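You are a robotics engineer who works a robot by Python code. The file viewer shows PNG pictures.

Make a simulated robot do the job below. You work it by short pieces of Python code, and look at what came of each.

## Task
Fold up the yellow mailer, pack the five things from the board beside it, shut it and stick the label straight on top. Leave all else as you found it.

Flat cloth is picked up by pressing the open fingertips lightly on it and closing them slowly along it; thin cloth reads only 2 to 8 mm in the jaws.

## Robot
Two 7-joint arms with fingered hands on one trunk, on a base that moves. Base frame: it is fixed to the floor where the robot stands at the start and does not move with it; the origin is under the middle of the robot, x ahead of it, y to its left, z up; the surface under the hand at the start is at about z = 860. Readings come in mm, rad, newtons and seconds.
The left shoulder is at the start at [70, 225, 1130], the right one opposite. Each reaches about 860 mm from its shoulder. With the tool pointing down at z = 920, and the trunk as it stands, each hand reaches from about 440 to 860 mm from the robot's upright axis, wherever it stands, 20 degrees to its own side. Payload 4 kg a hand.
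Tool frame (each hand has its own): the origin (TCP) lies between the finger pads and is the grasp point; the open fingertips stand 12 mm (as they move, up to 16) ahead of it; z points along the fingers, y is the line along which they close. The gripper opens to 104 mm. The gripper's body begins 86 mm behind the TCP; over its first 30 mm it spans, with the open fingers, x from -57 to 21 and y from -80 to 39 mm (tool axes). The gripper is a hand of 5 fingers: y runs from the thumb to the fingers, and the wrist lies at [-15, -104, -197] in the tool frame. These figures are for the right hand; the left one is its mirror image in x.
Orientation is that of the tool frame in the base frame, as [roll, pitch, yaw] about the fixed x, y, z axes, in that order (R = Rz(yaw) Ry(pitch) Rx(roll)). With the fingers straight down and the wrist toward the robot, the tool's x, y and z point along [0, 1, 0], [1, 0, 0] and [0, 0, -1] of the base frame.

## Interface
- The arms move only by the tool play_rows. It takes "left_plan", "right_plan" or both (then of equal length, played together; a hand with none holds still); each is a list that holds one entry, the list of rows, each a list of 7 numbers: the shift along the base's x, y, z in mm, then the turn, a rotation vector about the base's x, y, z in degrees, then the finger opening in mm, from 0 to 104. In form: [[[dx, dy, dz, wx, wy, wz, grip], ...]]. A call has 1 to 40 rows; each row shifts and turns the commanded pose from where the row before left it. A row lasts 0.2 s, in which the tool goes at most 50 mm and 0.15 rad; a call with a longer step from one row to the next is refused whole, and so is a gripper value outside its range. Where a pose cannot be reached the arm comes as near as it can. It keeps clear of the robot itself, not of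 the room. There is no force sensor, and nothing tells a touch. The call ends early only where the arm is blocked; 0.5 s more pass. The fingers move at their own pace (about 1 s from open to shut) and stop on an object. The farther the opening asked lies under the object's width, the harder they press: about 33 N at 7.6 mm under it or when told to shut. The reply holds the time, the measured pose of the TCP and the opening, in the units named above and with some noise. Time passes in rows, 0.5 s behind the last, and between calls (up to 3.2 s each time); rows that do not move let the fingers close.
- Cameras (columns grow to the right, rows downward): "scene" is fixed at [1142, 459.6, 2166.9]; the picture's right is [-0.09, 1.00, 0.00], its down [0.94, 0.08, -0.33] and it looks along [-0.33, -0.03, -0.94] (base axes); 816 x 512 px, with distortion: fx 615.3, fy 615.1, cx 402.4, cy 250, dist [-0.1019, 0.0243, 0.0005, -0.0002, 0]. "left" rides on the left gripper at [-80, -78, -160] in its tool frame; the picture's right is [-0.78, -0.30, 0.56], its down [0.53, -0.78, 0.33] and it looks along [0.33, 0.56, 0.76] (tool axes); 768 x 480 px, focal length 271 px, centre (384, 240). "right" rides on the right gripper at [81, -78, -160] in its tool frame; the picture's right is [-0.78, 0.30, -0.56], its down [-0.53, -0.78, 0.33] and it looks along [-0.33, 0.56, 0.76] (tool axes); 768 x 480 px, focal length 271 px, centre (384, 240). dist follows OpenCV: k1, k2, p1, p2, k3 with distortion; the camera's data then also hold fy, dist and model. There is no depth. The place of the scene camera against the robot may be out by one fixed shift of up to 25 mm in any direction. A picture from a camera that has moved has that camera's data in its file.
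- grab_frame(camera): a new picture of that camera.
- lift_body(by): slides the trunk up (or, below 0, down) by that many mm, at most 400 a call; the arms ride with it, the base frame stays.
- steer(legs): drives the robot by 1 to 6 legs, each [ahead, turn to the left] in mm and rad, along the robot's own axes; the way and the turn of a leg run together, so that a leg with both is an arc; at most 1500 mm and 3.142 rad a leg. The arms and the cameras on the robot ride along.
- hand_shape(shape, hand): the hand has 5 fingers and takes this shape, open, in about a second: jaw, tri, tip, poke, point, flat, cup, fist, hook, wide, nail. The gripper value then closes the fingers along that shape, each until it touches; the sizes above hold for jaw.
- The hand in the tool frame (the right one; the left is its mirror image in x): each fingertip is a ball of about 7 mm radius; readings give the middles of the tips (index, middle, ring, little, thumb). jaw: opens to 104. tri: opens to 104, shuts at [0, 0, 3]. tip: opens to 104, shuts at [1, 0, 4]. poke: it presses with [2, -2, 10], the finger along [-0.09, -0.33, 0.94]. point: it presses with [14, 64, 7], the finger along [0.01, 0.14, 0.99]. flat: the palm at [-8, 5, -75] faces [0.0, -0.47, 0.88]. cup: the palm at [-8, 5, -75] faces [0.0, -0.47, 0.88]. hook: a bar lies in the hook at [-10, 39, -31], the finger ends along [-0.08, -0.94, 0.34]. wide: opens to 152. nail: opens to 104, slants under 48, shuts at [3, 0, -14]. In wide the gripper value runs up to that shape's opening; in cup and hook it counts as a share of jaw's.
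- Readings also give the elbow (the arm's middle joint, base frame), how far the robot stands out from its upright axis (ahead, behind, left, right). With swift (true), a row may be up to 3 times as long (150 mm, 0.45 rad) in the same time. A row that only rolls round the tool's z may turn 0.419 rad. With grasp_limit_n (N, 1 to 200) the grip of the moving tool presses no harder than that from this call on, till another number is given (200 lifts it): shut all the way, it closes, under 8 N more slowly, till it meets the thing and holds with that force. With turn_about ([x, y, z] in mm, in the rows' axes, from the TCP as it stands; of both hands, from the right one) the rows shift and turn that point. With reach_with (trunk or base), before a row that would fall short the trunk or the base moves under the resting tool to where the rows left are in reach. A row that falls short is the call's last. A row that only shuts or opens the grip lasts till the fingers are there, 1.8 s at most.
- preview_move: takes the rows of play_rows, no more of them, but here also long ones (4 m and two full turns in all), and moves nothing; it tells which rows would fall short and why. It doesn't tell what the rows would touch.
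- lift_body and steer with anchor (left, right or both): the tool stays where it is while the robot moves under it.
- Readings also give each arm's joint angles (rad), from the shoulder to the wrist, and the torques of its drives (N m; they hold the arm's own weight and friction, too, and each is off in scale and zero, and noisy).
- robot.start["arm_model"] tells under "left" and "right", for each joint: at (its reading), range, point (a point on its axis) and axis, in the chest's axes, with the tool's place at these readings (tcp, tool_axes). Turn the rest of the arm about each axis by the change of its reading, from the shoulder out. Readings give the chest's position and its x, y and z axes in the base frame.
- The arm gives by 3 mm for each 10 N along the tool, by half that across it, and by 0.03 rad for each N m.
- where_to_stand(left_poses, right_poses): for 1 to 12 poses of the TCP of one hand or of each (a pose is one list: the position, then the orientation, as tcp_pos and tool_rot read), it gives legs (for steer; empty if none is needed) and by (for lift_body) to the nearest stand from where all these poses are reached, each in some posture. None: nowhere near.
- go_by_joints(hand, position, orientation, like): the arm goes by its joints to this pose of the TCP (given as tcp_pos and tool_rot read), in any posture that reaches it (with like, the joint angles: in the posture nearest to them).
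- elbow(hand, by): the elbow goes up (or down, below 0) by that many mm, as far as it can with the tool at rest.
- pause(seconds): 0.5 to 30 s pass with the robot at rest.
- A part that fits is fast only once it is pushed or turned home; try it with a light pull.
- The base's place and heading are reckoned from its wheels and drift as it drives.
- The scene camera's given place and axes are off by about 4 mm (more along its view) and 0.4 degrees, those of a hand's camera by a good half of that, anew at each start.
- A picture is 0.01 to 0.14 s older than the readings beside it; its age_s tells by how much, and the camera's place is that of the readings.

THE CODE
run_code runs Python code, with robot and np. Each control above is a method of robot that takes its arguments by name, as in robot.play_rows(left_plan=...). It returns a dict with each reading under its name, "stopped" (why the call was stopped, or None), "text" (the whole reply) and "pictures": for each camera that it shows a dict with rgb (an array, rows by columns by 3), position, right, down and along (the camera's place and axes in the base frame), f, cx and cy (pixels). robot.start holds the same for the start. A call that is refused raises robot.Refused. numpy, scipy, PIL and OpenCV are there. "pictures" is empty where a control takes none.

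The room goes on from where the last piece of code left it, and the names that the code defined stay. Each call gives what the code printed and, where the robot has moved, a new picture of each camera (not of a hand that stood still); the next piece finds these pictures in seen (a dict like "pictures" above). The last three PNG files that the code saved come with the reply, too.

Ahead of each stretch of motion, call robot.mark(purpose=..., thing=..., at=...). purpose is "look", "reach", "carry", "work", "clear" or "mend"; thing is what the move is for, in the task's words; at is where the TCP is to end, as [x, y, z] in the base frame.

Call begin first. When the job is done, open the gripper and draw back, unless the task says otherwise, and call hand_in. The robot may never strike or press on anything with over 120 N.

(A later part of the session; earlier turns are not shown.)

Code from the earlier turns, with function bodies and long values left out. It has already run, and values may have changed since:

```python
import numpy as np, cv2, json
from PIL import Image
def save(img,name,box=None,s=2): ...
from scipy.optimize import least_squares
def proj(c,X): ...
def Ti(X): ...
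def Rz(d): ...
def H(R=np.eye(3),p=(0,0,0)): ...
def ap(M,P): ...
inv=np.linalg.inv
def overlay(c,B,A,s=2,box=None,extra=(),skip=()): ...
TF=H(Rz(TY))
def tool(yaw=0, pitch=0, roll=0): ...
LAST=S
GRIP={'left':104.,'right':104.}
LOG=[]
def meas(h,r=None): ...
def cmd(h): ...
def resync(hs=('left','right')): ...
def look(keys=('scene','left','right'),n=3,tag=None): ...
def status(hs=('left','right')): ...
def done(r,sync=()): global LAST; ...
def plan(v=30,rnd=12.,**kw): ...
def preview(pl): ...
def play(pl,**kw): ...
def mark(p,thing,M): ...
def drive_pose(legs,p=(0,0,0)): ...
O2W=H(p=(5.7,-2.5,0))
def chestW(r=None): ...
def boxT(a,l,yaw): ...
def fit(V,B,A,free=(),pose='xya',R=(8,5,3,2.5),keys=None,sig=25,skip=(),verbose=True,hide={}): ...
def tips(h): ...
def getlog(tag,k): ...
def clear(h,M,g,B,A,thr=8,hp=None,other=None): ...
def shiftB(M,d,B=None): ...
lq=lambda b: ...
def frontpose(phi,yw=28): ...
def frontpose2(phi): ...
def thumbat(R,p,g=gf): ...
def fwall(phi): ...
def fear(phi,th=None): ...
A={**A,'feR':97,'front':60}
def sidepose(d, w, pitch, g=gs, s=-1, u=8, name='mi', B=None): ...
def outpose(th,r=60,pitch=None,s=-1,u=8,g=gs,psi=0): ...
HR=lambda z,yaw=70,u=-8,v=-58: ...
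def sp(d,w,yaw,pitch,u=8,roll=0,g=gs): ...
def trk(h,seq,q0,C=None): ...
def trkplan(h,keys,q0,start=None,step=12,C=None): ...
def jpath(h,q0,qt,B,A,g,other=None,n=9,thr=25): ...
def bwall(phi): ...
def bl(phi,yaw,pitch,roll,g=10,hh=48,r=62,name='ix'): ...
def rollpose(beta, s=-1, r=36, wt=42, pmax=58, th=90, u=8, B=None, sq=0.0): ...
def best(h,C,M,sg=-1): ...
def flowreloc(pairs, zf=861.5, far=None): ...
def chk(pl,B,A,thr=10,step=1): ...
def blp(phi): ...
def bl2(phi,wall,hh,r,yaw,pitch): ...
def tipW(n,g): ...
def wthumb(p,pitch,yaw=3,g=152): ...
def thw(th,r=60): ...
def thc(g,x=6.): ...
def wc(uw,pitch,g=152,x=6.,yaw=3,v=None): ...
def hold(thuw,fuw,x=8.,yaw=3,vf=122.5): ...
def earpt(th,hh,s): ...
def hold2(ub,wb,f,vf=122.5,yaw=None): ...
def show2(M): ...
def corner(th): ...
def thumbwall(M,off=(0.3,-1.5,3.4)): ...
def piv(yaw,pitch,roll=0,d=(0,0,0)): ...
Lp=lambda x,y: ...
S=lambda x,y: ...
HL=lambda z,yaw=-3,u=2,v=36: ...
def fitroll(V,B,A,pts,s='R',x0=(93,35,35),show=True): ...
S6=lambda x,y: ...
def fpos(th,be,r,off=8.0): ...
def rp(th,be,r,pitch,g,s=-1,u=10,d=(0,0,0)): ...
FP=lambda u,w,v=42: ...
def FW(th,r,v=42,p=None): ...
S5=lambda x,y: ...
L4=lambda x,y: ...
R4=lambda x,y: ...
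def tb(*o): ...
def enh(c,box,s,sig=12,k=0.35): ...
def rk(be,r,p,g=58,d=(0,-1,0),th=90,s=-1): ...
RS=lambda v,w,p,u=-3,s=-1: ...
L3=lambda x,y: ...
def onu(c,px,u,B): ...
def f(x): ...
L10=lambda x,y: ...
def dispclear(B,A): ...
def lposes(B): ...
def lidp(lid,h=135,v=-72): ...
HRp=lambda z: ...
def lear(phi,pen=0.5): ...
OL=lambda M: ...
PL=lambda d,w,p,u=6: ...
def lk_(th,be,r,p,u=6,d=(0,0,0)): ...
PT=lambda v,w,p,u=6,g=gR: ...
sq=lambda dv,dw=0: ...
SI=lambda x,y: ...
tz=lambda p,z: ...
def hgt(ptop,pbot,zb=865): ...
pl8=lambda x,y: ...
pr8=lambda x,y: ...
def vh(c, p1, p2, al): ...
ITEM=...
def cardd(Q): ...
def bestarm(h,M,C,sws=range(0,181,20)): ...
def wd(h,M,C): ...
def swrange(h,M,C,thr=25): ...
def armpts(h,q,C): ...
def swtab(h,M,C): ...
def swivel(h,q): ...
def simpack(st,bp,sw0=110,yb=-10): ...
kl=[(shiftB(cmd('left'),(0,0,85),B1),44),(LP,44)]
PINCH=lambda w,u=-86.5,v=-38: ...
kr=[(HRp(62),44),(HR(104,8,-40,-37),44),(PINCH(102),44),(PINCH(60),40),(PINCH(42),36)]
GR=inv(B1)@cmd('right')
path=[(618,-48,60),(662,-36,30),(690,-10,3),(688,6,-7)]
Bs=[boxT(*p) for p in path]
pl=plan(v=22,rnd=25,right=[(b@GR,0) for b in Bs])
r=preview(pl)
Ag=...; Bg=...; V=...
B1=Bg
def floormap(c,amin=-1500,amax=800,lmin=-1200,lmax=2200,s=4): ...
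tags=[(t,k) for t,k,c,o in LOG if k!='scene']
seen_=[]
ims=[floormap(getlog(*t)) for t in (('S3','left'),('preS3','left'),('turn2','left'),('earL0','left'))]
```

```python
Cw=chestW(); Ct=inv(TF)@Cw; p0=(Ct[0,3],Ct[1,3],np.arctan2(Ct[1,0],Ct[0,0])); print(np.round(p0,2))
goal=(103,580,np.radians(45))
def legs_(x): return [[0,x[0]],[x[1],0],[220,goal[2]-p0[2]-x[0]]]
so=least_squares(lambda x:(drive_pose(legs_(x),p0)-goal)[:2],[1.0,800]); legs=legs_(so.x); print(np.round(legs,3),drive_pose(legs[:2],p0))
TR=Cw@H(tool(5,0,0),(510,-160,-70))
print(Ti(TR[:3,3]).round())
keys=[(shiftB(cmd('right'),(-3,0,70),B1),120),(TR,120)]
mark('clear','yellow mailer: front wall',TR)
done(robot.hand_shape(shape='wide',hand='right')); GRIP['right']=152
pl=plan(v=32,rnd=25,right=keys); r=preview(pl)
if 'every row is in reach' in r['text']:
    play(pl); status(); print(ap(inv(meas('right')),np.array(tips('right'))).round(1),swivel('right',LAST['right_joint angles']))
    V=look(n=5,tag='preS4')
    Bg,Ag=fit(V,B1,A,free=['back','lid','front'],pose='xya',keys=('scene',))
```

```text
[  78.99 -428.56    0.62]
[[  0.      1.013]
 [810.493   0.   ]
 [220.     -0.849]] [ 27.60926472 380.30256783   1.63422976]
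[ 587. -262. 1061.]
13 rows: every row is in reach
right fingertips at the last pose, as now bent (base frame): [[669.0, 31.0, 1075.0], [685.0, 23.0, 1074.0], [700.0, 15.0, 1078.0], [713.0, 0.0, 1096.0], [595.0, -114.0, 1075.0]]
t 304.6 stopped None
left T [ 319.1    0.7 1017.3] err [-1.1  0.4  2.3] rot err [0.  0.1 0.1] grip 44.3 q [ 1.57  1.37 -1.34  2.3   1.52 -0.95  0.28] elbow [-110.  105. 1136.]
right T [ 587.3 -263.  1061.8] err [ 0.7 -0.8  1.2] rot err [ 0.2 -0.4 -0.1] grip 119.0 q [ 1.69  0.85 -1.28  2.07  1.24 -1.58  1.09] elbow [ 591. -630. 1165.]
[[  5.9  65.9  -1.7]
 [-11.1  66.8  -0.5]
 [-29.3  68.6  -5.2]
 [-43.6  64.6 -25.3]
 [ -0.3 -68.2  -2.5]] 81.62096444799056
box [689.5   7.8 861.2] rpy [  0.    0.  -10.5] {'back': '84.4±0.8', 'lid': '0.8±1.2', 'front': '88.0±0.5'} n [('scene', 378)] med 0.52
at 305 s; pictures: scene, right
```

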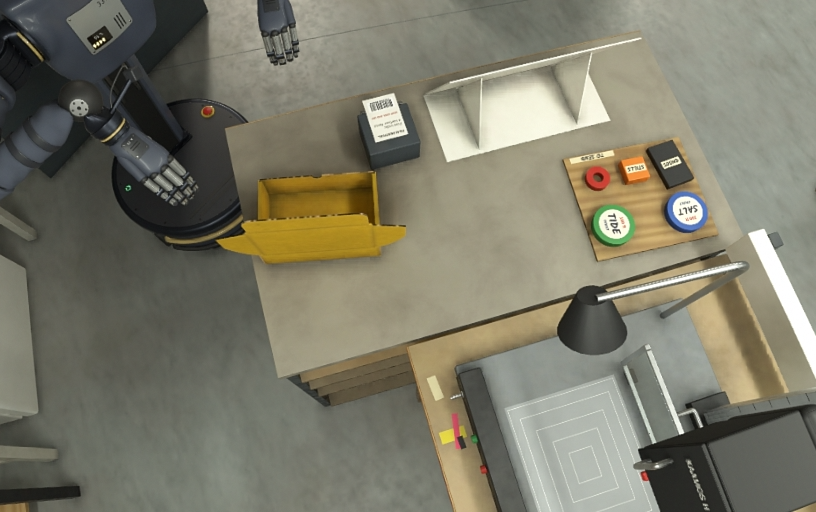

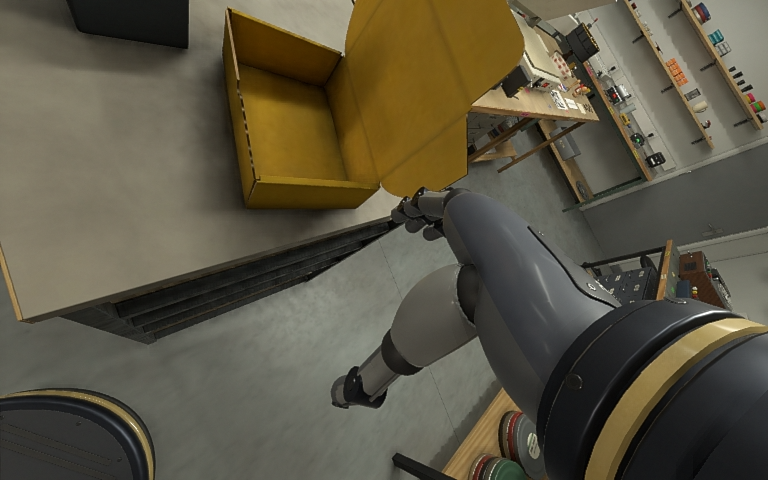

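```python
mark('reach','the five things on the board',TF@H(p=(869,643,1030)))
done(robot.lift_body(by=180)); print(LAST['stopped'],LAST['chest position'])
done(robot.steer(legs=[[float(a),float(b)] for a,b in legs])); resync(); status()
Ct=inv(TF)@chestW(); print(Ct[:3,3].round(1),np.degrees(np.arctan2(Ct[1,0],Ct[0,0])).round(1))
V=look(n=6,tag='S4')
save(V['right']['rgb'],'r.png',s=1.6); save(V['left']['rgb'],'l.png',s=1.6)
```

```text
None [216.2, -373.6, 1309.2]
t 320.4 stopped stopped in leg 3: the robot was blocked (the scanner: something stands in the base's way); the commanded pose is now the measured one
left T [ 279.6 1031.3 1197.3] err [0. 0. 0.] rot err [0. 0. 0.] grip 44.3 q [ 1.56  1.37 -1.31  2.3   1.53 -0.96  0.28] elbow [-160. 1056. 1314.]
right T [ 589.5  819.5 1241.2] err [0. 0. 0.] rot err [0. 0. 0.] grip 119.0 q [ 1.71  0.85 -1.29  2.06  1.25 -1.58  1.09] elbow [ 659.  459. 1343.]
[ 119.4  567.  1309.1] 45.7
at 320 s; pictures: scene, right, left, r.png, l.png
```

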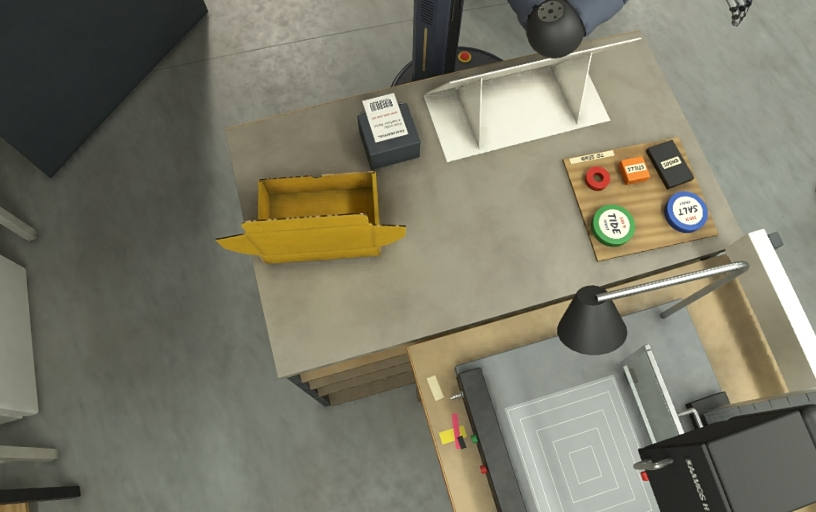

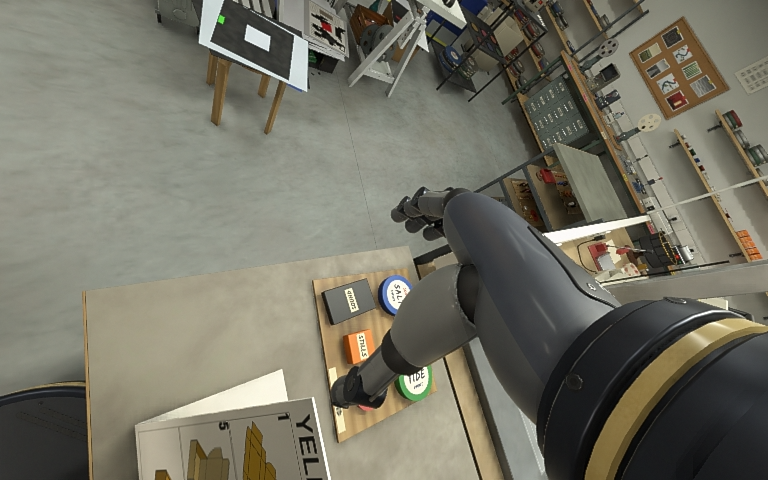

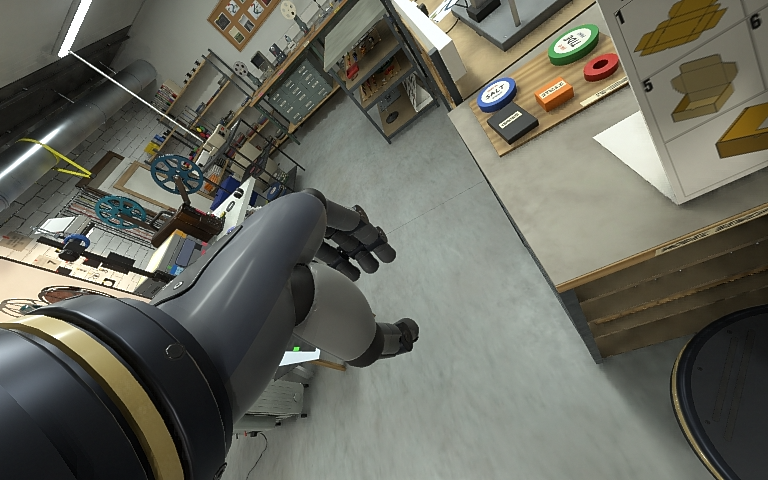

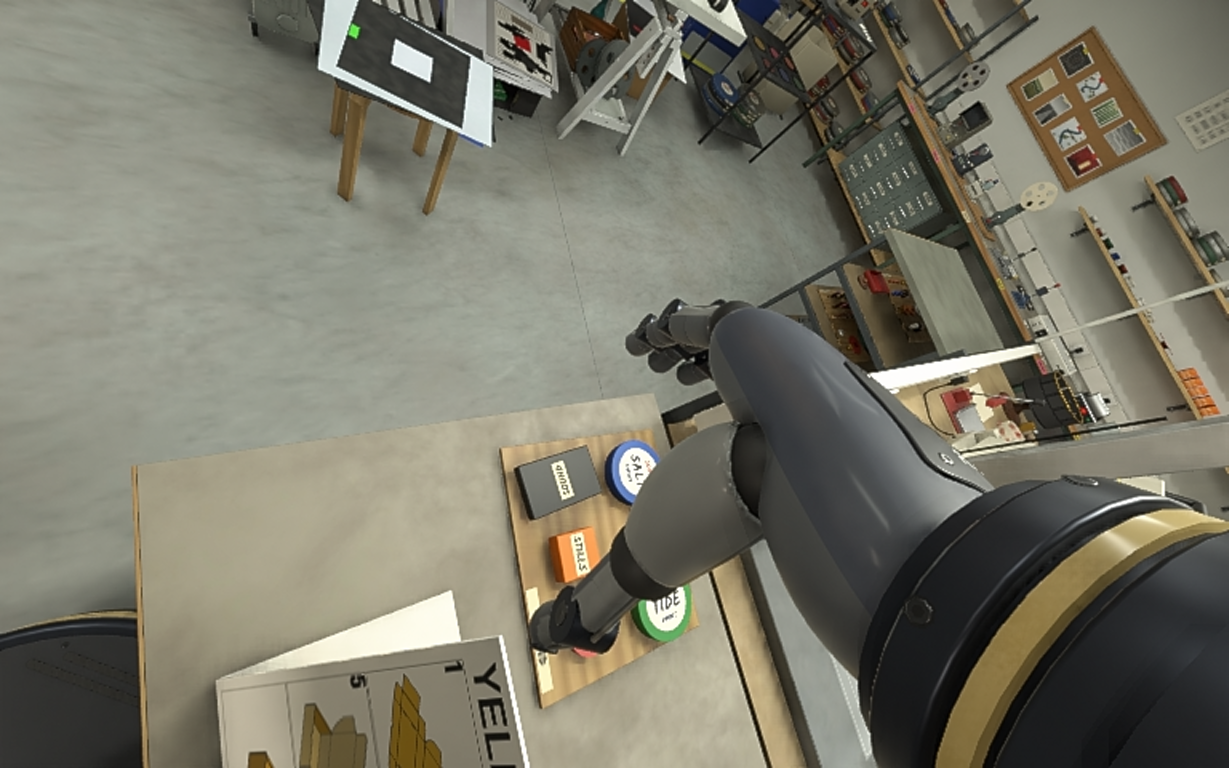

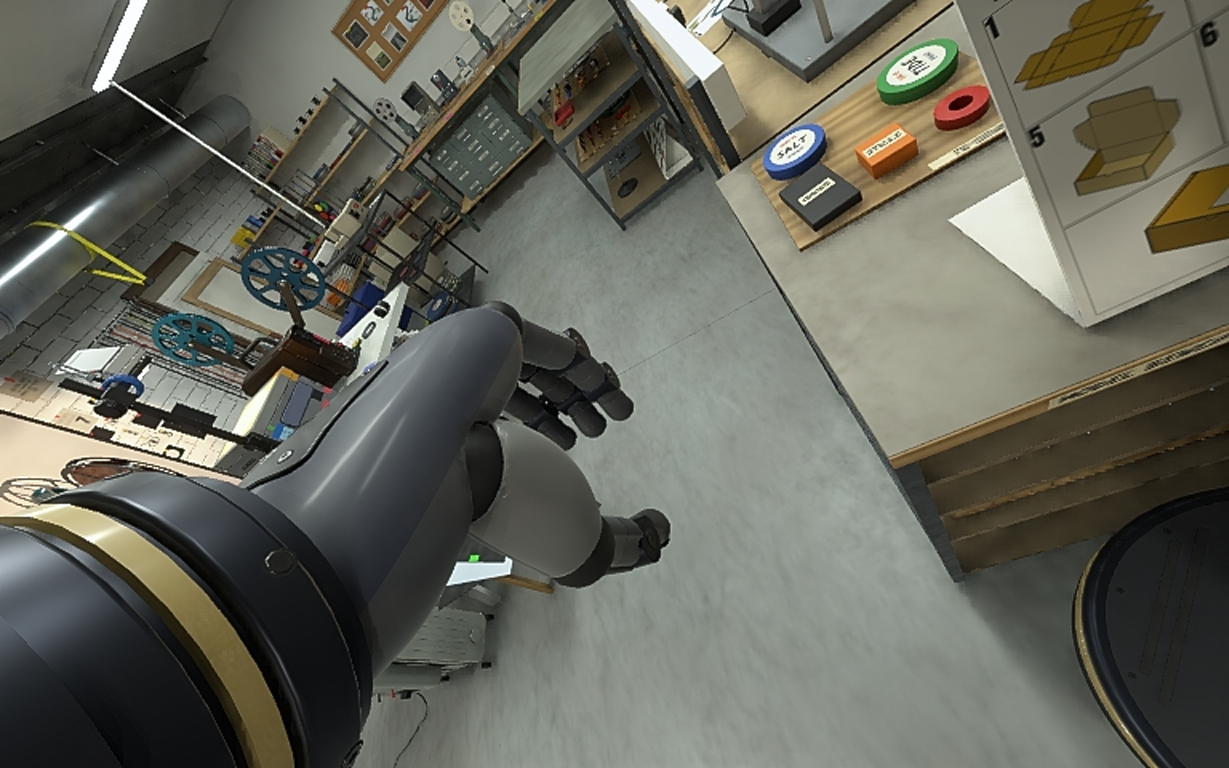

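```python
def orthot(c,cen,half,z,res=0.5,yaw=0):
    g=np.arange(half,-half,-res); uu,vv=np.meshgrid(g,g,indexing='ij')
    X=ap(TF@H(Rz(yaw),(cen[0],cen[1],z)),np.c_[uu.ravel(),vv.ravel(),np.zeros(uu.size)]); p=proj(c,X).reshape(uu.shape+(2,)).astype(np.float32)
    return cv2.remap(c['rgb'],p[...,0],p[...,1],cv2.INTER_CUBIC)
ZT_={'green':890,'blue':890,'black':883,'orange':892,'ring':884}
rows=[]
for k in ('scene','left','right'):
    row=[]
    for n,(a,l,d,h) in ITEM.items():
        im=orthot(V[k],(a,l),70,ZT_[n],0.5).copy(); cv2.drawMarker(im,(140,140),(255,0,255),cv2.MARKER_CROSS,20,1)
        if n in('green','blue','ring'): cv2.circle(im,(140,140),int(d),(0,255,255),1,cv2.LINE_AA)
        row.append(im)
    rows.append(np.hstack(row))
Image.fromarray(np.vstack(rows)).save('o.png')
```

```text
at 320 s; pictures: o.png
```

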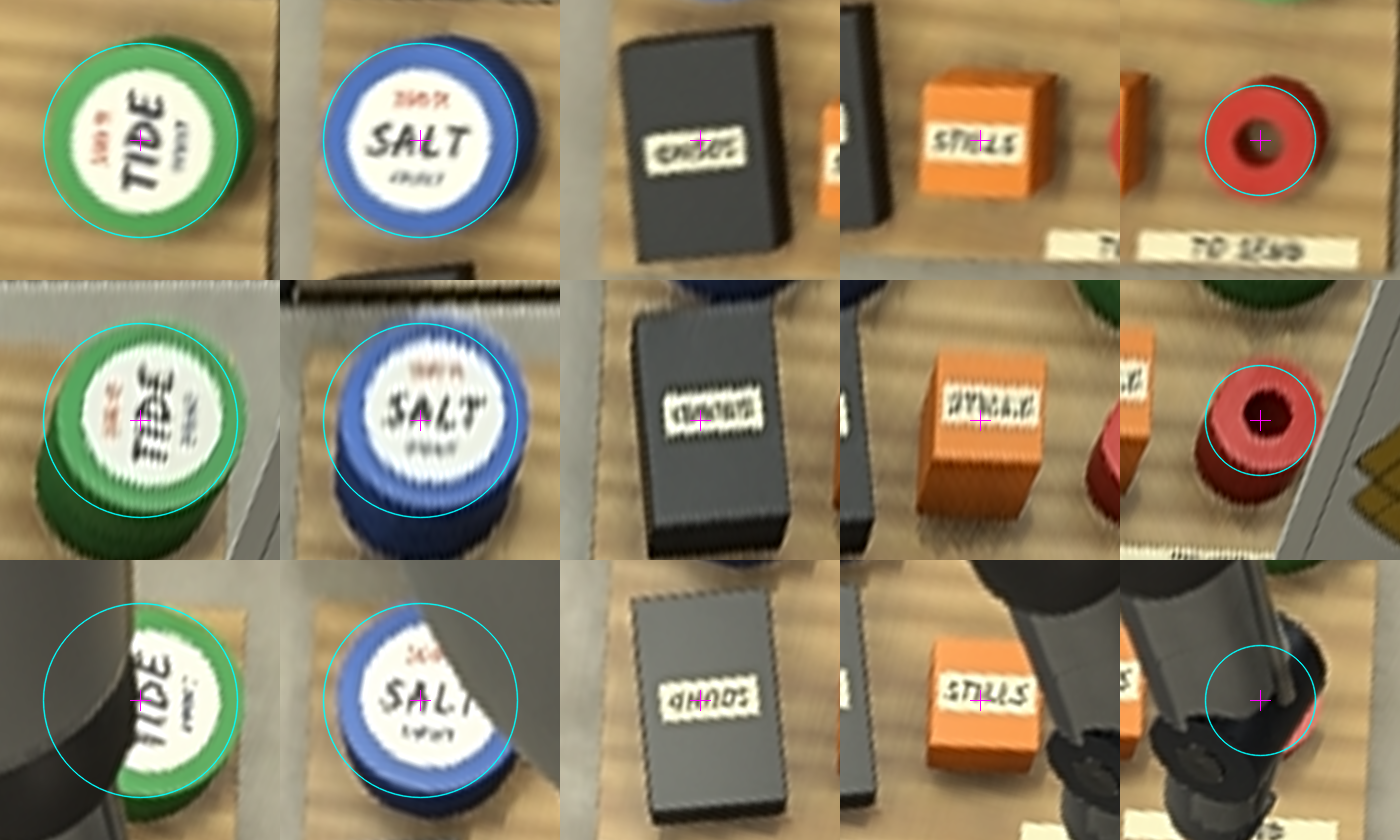

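```python
O2W=TF@H(p=(-3.5,4.5,0))@inv(TF)@O2W
def armchk(h,pl,q0=None):
    Q,E=trk(h,[M for M,g in pl[h]],LAST[h+'_joint angles'] if q0 is None else q0); C=chestW()
    print('sw/card',' '.join(f'{swivel(h,q):.0f}/{(cardd(P)-R).min():.0f}' for q in Q for P,R in [armpts(h,q,C)]),'err',E.max().round(2),'q',Q[-1].round(2)); return Q
def armnow(h='right'):
    q=LAST[h+'_joint angles']; P,R=armpts(h,q,chestW()); print('now swivel',round(swivel(h,q)),'card',round((cardd(P)-R).min()))
GP=lambda a,l,z,yaw,x=-2: TF@H(tool(yaw,0,0),(a,l,z))@H(p=(-x,0,0))
keys=[(GP(770,715,1170,42),120),(GP(869,643,985,35),120)]
pl=plan(v=40,rnd=60,right=keys); Q=armchk('right',pl); r=preview(pl)
Q2=armchk('right',{'right':[(GP(869,643,z,35),120) for z in (960,930,900,877)]},Q[-1])
```

```text
sw/card 82/158 81/154 81/148 81/144 82/140 82/137 83/133 85/129 87/125 90/121 92/116 95/111 97/106 98/103 err 0.0 q [ 1.22  1.27 -1.51  1.51  1.09 -0.73  0.65]
14 rows: every row is in reach
right fingertips at the last pose, as now bent (base frame): [[627.0, 960.0, 987.0], [642.0, 951.0, 985.0], [656.0, 942.0, 990.0], [667.0, 931.0, 1010.0], [556.0, 848.0, 988.0]]
sw/card 100/96 102/88 104/77 106/68 err 0.0 q [ 1.04  1.14 -1.56  1.31  0.97 -0.5   0.76]
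at 320 s; pictures: scene
```

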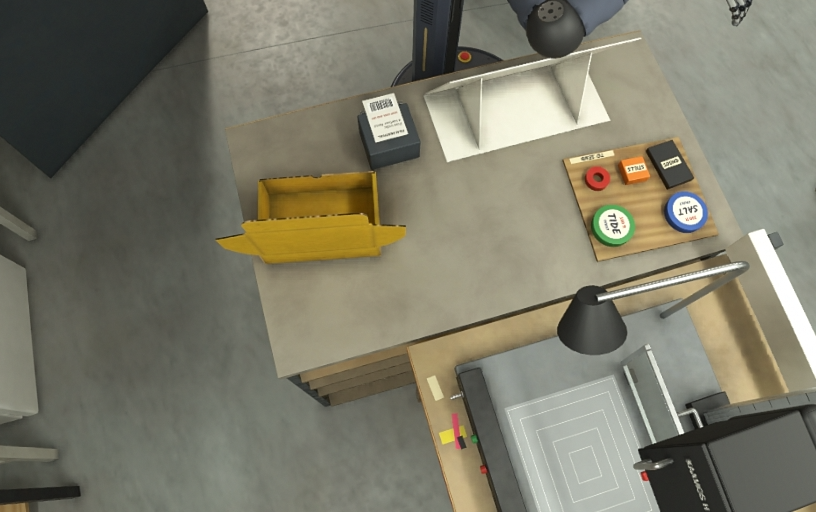

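```python
print([clear('right',M,g,B1,A,70) for M,g in pl['right']])
mark('reach','green can TIDE',GP(869,643,877,35))
play(pl); status(('right',)); armnow()
V=look(n=5,tag='hovG')
def itemsheet(V,keys=('right',),half=70):
    rows=[]
    for k in keys:
        row=[]
        for n,(a,l,d,h) in ITEM.items():
            im=orthot(V[k],(a,l),half,ZT_[n],0.5).copy(); c_=int(half*2); cv2.drawMarker(im,(c_,c_),(255,0,255),cv2.MARKER_CROSS,20,1)
            if n in('green','blue','ring'): cv2.circle(im,(c_,c_),int(d),(0,255,255),1,cv2.LINE_AA)
            row.append(im)
        rows.append(np.hstack(row))
    Image.fromarray(np.vstack(rows)).save('o.png')
itemsheet(V,('scene','left','right'))
```

```text
['', '', '', '', '', '', '', '', '', '', '', '', '', '']
t 323.6 stopped None
right T [868.9 646.1 984.7] err [ 0.4  1.7 -0.3] rot err [-0.   0.3  0. ] grip 119.0 q [ 1.18  1.27 -1.47  1.5   1.09 -0.73  0.64] elbow [ 627.  327. 1266.]
now swivel 97 card 101
at 324 s; pictures: scene, right, o.png
```

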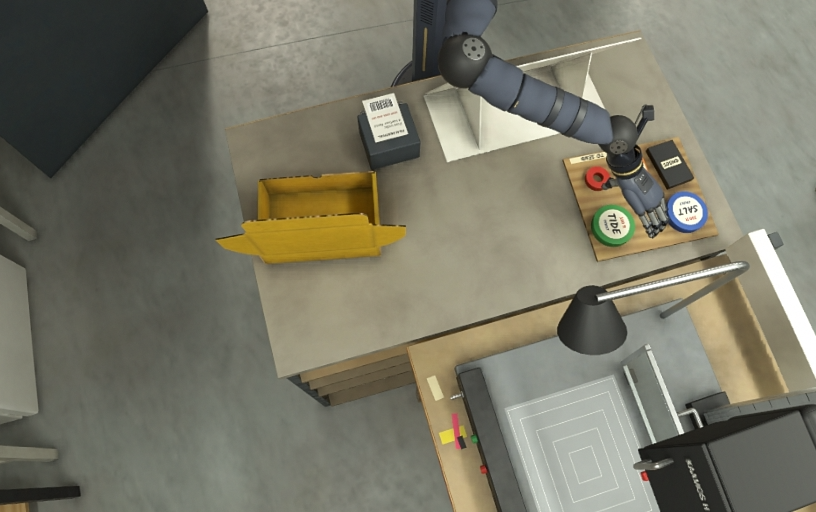

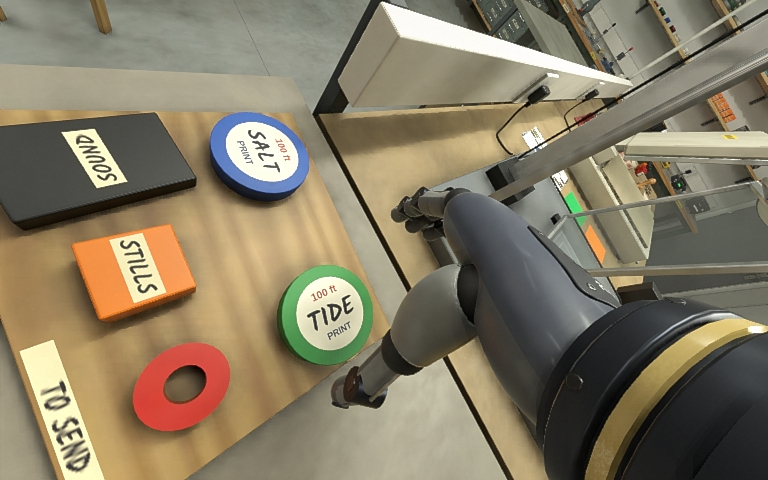

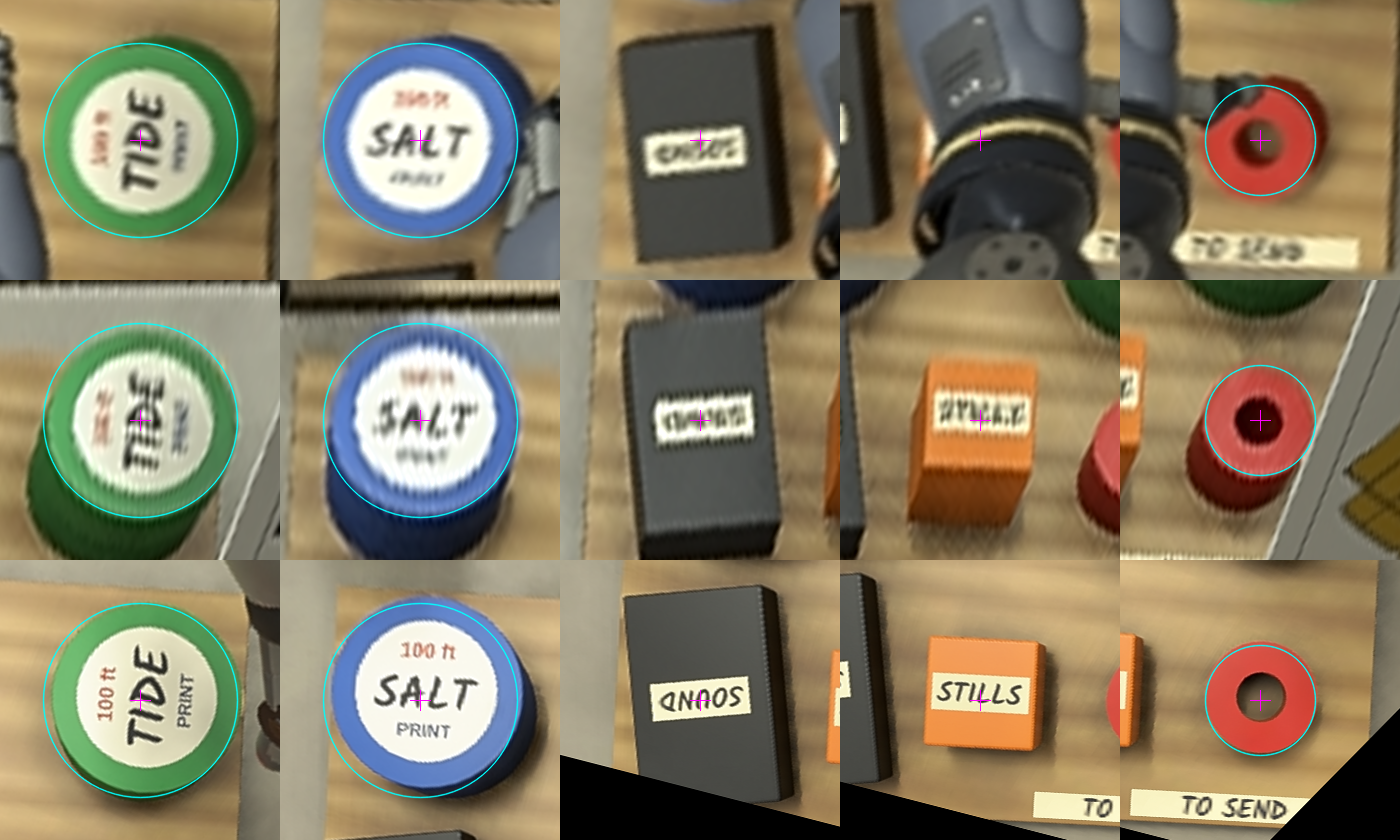

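```python
ITEM={'green':(871,640,94,24),'blue':(885.5,819,94,24),'black':(761,834.5,69,17),'orange':(755.5,740.5,55,26),'ring':(750.5,650.5,55,18)}
def corr(M,h='right'): return H(p=-(meas(h)[:3,3]-cmd(h)[:3,3]))@M
Mg=corr(GP(871,640,880,35))
pl=plan(v=24,right=[(H(p=(0,0,40))@Mg,118),(Mg,116)]); armchk('right',pl)
play(pl); status(('right',)); armnow(); print(Ti(np.array(tips('right'))).round(1))
play({'right':[(Mg,84)]}); status(('right',)); print(ap(inv(meas('right')),np.array(tips('right'))).round(1))
V=look(n=3,tag='gripG'); itemsheet(V)
```

```text
sw/card 98/99 99/95 101/90 102/84 103/77 104/72 105/68 err 0.0 q [ 1.01  1.15 -1.53  1.32  0.98 -0.5   0.74]
t 325.4 stopped None
right T [867.8 641.  881.2] err [-1.2  0.4  0.9] rot err [0.1 0.2 0. ] grip 115.6 q [ 1.03  1.15 -1.55  1.32  0.98 -0.5   0.74] elbow [ 627.  356. 1233.]
now swivel 105 card 70
[[ 810.5 1221.6 1130.1]
 [ 388.6  562.2  525.8]
 [ 657.5  937.4  884.9]]
t 326.7 stopped None
right T [868.8 640.1 880.8] err [-0.  -0.1  0.5] rot err [-0.   0.4 -0. ] grip 88.7 q [ 1.04  1.15 -1.55  1.32  0.99 -0.5   0.74] elbow [ 627.  352. 1234.]
[[  6.3  50.5   4.7]
 [-12.2  51.8   3.9]
 [-28.4  47.    0. ]
 [-41.9  43.8 -12.6]
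 [ -0.5 -53.    3.2]]
at 327 s; pictures: scene, right, o.png
```

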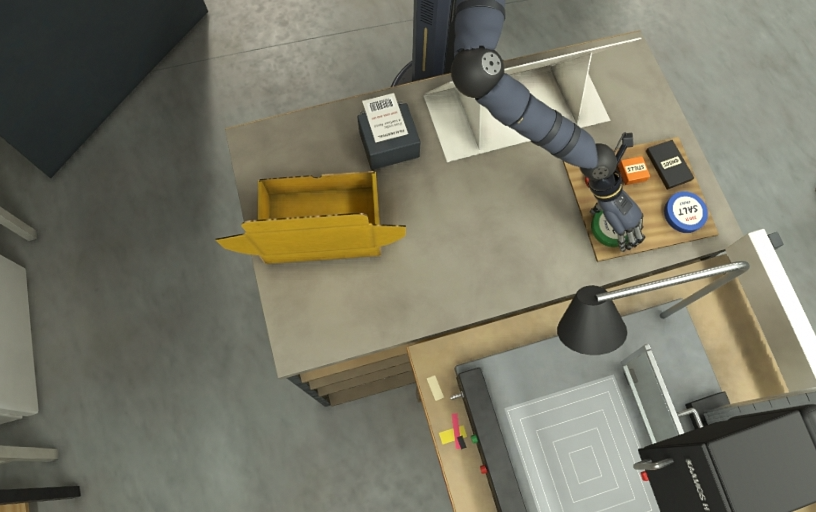

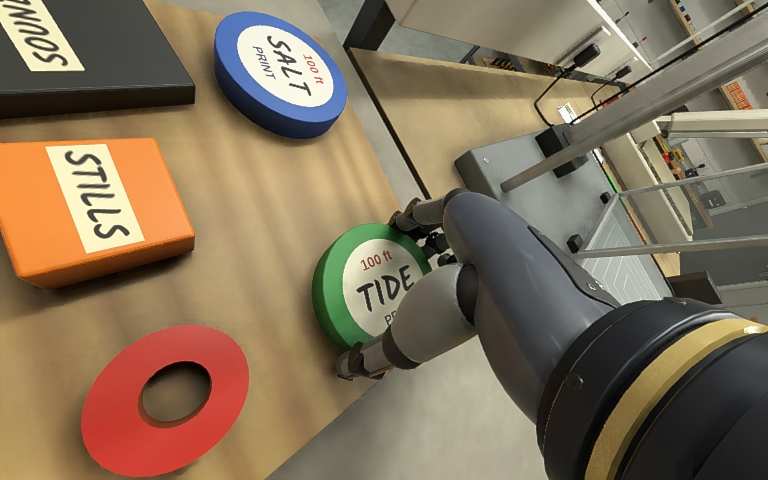

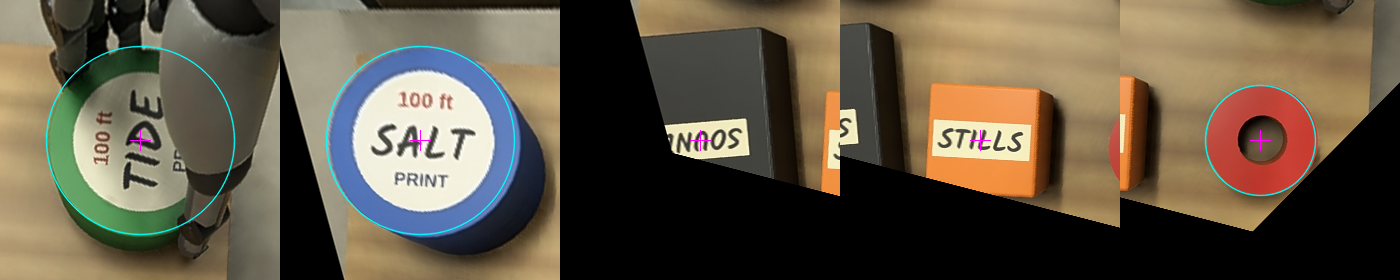

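```python
B1=boxT(688,8,-10.3)
BP=lambda u,v,w,yaw=0: B1@H(tool(yaw,0,0),(u,v,w))
def tobox(v,g,yawpick,w=125):
    M=cmd('right'); p=Ti(M[:3,3])
    return [(H(p=(0,0,45))@M,g),(GP(p[0]-25,p[1]-60,1010,yawpick-8),g),(GP(745,400,1035,min(yawpick-20,25)),g),(BP(-22,190,150,0),g),(BP(-6,v+15,w+10,0),g),(BP(-2,v,w-15,0),g)]
keys=tobox(-50,84,35)
pl=plan(v=42,rnd=40,right=keys); armchk('right',pl); chk(pl,B1,A,thr=40); r=preview(pl)
```

```text
sw/card 105/77 103/88 102/100 101/109 101/113 103/113 106/110 109/104 111/97 114/88 116/78 118/74 120/78 123/91 126/113 134/143 149/177 161/211 169/237 175/244 -180/231 177/226 err 0.0 q [ 0.95  2.01 -2.52  1.03  0.93  0.6   1.45]
0  | r [ 64. 651.  36.] table:miT26
1  | r [ 62. 643.  66.] 
2  | r [ 58. 626.  99.] 
3  | r [ 51. 601. 127.] 
4  | r [ 42. 571. 146.] 
5  | r [ 31. 535. 155.] 
6  | r [ 18. 498. 161.] 
7  | r [  6. 460. 166.] 
8  | r [ -5. 422. 169.] 
9  | r [-13. 383. 170.] 
10  | r [-16. 344. 167.] 
11  | r [-18. 304. 163.] 
12  | r [-19. 264. 159.] 
13  | r [-20. 224. 154.] 
14  | r [-20. 185. 150.] 
15  | r [-19. 145. 147.] 
16  | r [-16. 105. 144.] 
17  | r [-13.  65. 142.] 
18  | r [-10.  26. 138.] 
19  | r [ -7. -11. 131.] 
20  | r [ -4. -37. 119.] 
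21  | r [ -2. -50. 110.] front:thT40
22 rows: every row is in reach
right fingertips at the last pose, as now bent (base frame): [[698.0, 208.0, 967.0], [703.0, 190.0, 967.0], [700.0, 174.0, 971.0], [700.0, 159.0, 984.0], [597.0, 184.0, 968.0]]
at 327 s; pictures: scene
```

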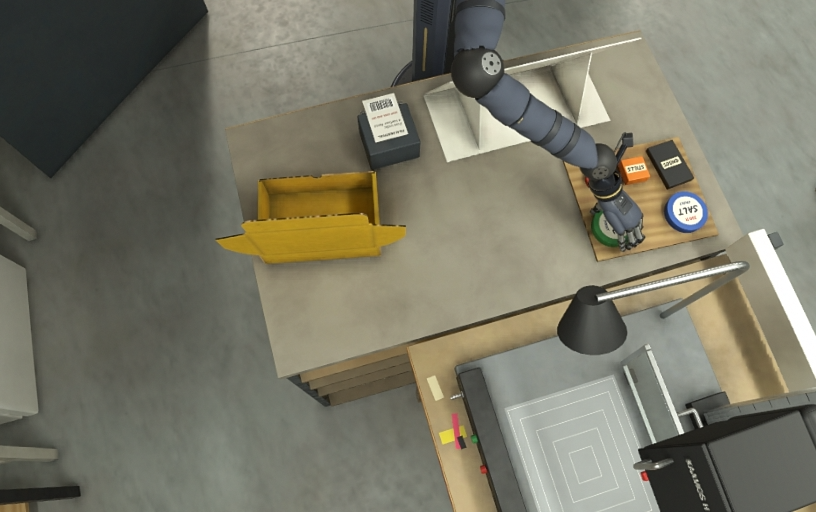

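```python
r=preview(plan(v=48,rnd=40,right=keys+[(BP(0,-50,16,0),84)]))
if 'every row is in reach' in r['text']:
    mark('carry','green can TIDE into the yellow mailer',BP(0,-50,16))
    play(pl); status(('right',)); armnow()
    V=look(n=4,tag='hovB1')
    Bg,Ag=fit(V,B1,A,free=['back','lid','front'],pose='xya',keys=('scene',))
    Image.fromarray(overlay(V['right'],Bg,Ag,1.6)).save('r.png')
```

```text
22 rows: every row is in reach
right fingertips at the last pose, as now bent (base frame): [[699.0, 208.0, 873.0], [704.0, 190.0, 873.0], [702.0, 174.0, 877.0], [702.0, 159.0, 890.0], [599.0, 184.0, 874.0]]
t 331.6 stopped None
right T [677.6 -39.6 970.8] err [ 0.   1.3 -0.4] rot err [-0.  -0.2 -0.1] grip 90.5 q [ 0.8   1.94 -2.54  1.05  1.18  0.67  1.34] elbow [ 487.  181. 1374.]
now swivel -172 card 218
box [689.7   8.5 861.2] rpy [  0.    0.  -10.5] {'back': '83.9±0.9', 'lid': '1.5±1.3', 'front': '88.3±0.6'} n [('scene', 340)] med 0.53
at 332 s; pictures: scene, right, r.png
```

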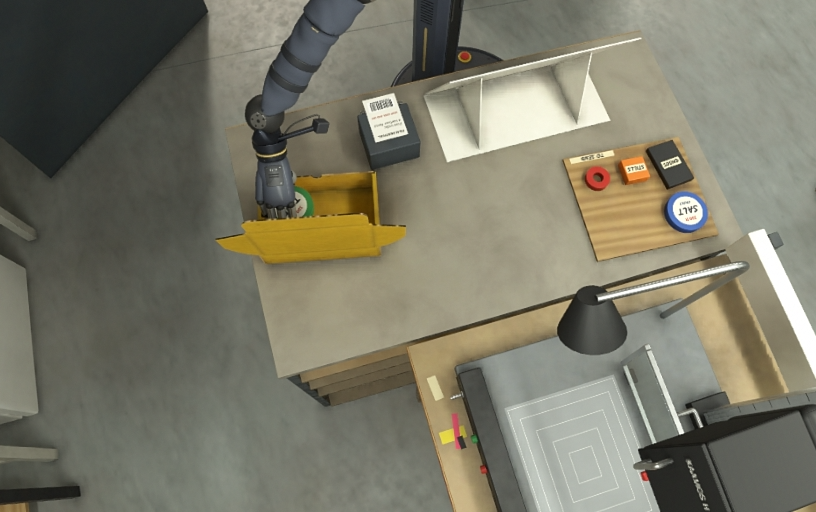

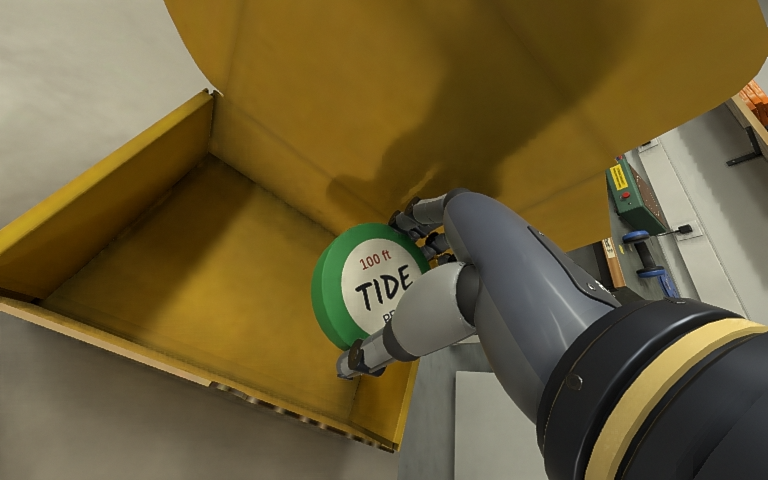

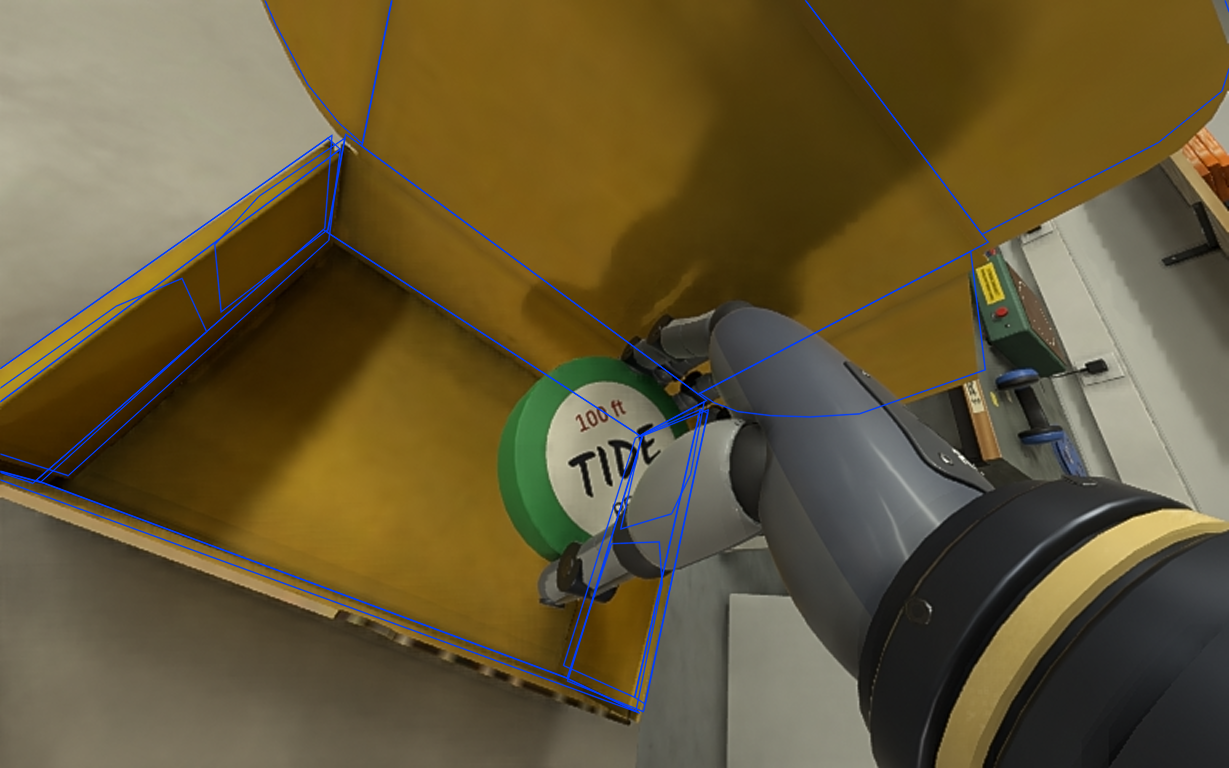

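```python
def fitbox(c,B,pp):
    def f(x):
        Bm=B@H(Rz(x[2]),(x[0],x[1],0)); return np.concatenate([proj(c,ap(Bm,np.array(p,float)))-np.array(q) for p,q in pp])
    so=least_squares(f,[0,0,0]); Bm=B@H(Rz(so.x[2]),(so.x[0],so.x[1],0)); print('shift',so.x.round(1),'res',so.fun.round(1),Ti(Bm[:3,3]).round(1)); return Bm
Bn=fitbox(V['right'],Bg,[((83.3,120.7,1.35),(209,153)),((-83.3,120.7,1.35),(42,299)),((-88,-126.2,73),(394,451)),((86,130,74),(205,90)),((-83.3,-120.7,1.35),(349,424))])
Image.fromarray(overlay(V['right'],Bn,Ag,1.6)).save('r.png')
print(ap(inv(Bn),meas('right')[:3,3]).round(1)); print(ap(inv(meas('right')),np.array(tips('right'))).round(1))
# can in the hand: project its top rim
Mh=meas('right'); im=cv2.resize(V['right']['rgb'],None,fx=4,fy=4,interpolation=cv2.INTER_CUBIC)
for z,col in ((-9.2,(255,0,255)),(14.8,(0,255,255))):
    t=np.linspace(0,6.283,60); X=ap(Mh,np.c_[-1.3+47*np.cos(t),1+47*np.sin(t),np.full(60,z)]); cv2.polylines(im,[((proj(V['right'],X)+0.5)*4).astype(np.int32)],True,col,1,cv2.LINE_AA)
Image.fromarray(im[760:1600,1160:2000]).save('r2.png')
```

```text
shift [-1.5 -1.3 -0.8] res [ 2.4 -3.  -2.6  4.   2.5  0.5  3.6 -4.9 -1.1 -0.6] [688.    7.5 861.2]
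[ -1.  -48.3 109.6]
[[  6.3  50.5   4.7]
 [-10.8  52.2   3.4]
 [-28.4  47.    0. ]
 [-43.3  44.1 -12.8]
 [ -0.5 -53.    3.2]]
at 332 s; pictures: r.png, r2.png
```

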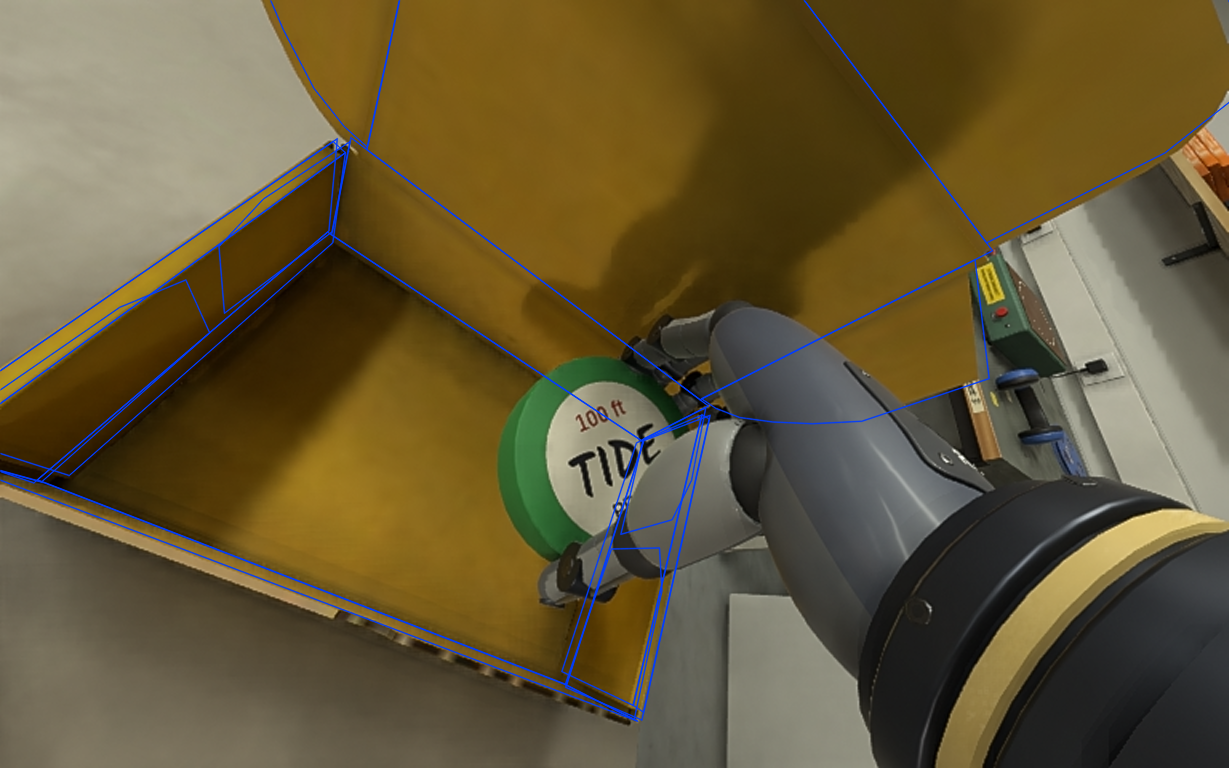

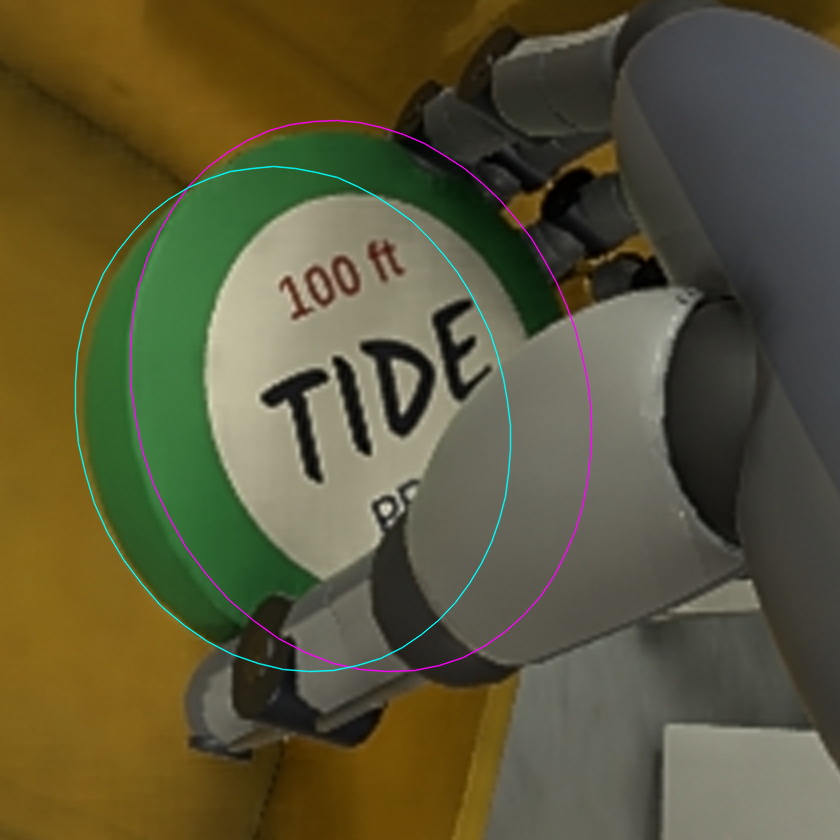

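```python
B1=shiftB(Bn,(-2.5,0,0),Bn); A.update(Ag)
Mp=corr(BP(0,-50,15.8))
pl=plan(v=22,right=[(H(p=(0,0,50))@Mp,84),(H(p=(0,0,6))@Mp,84)]); pl['right']+=[(H(p=(0,0,2))@Mp,84),(Mp,84)]
chk(pl,B1,A,thr=14)
play(pl); status(('right',))
V=look(n=2,tag='putG')
save(V['right']['rgb'],'r.png',s=1.3)
```

```text
0  | r [  1. -50. 102.] 
1  | r [  0. -51.  84.] 
2  | r [ -0. -51.  66.] 
3  | r [ -0. -51.  48.] 
4  | r [ -0. -51.  30.] 
5  | r [ -0. -51.  22.] base:miT10 table:miT12
6  | r [ -0. -51.  18.] base:miT6 table:miT8
7  | r [ -0. -51.  16.] base:miT4 table:miT6
t 334.2 stopped None
right T [676.5 -41.4 877.8] err [0.8 1.2 0.4] rot err [-0.   0.   0.2] grip 90.5 q [ 1.75  2.2  -2.58  0.81 -0.17  0.46  1.94] elbow [ 396.  146. 1260.]
at 334 s; pictures: scene, right, r.png
```

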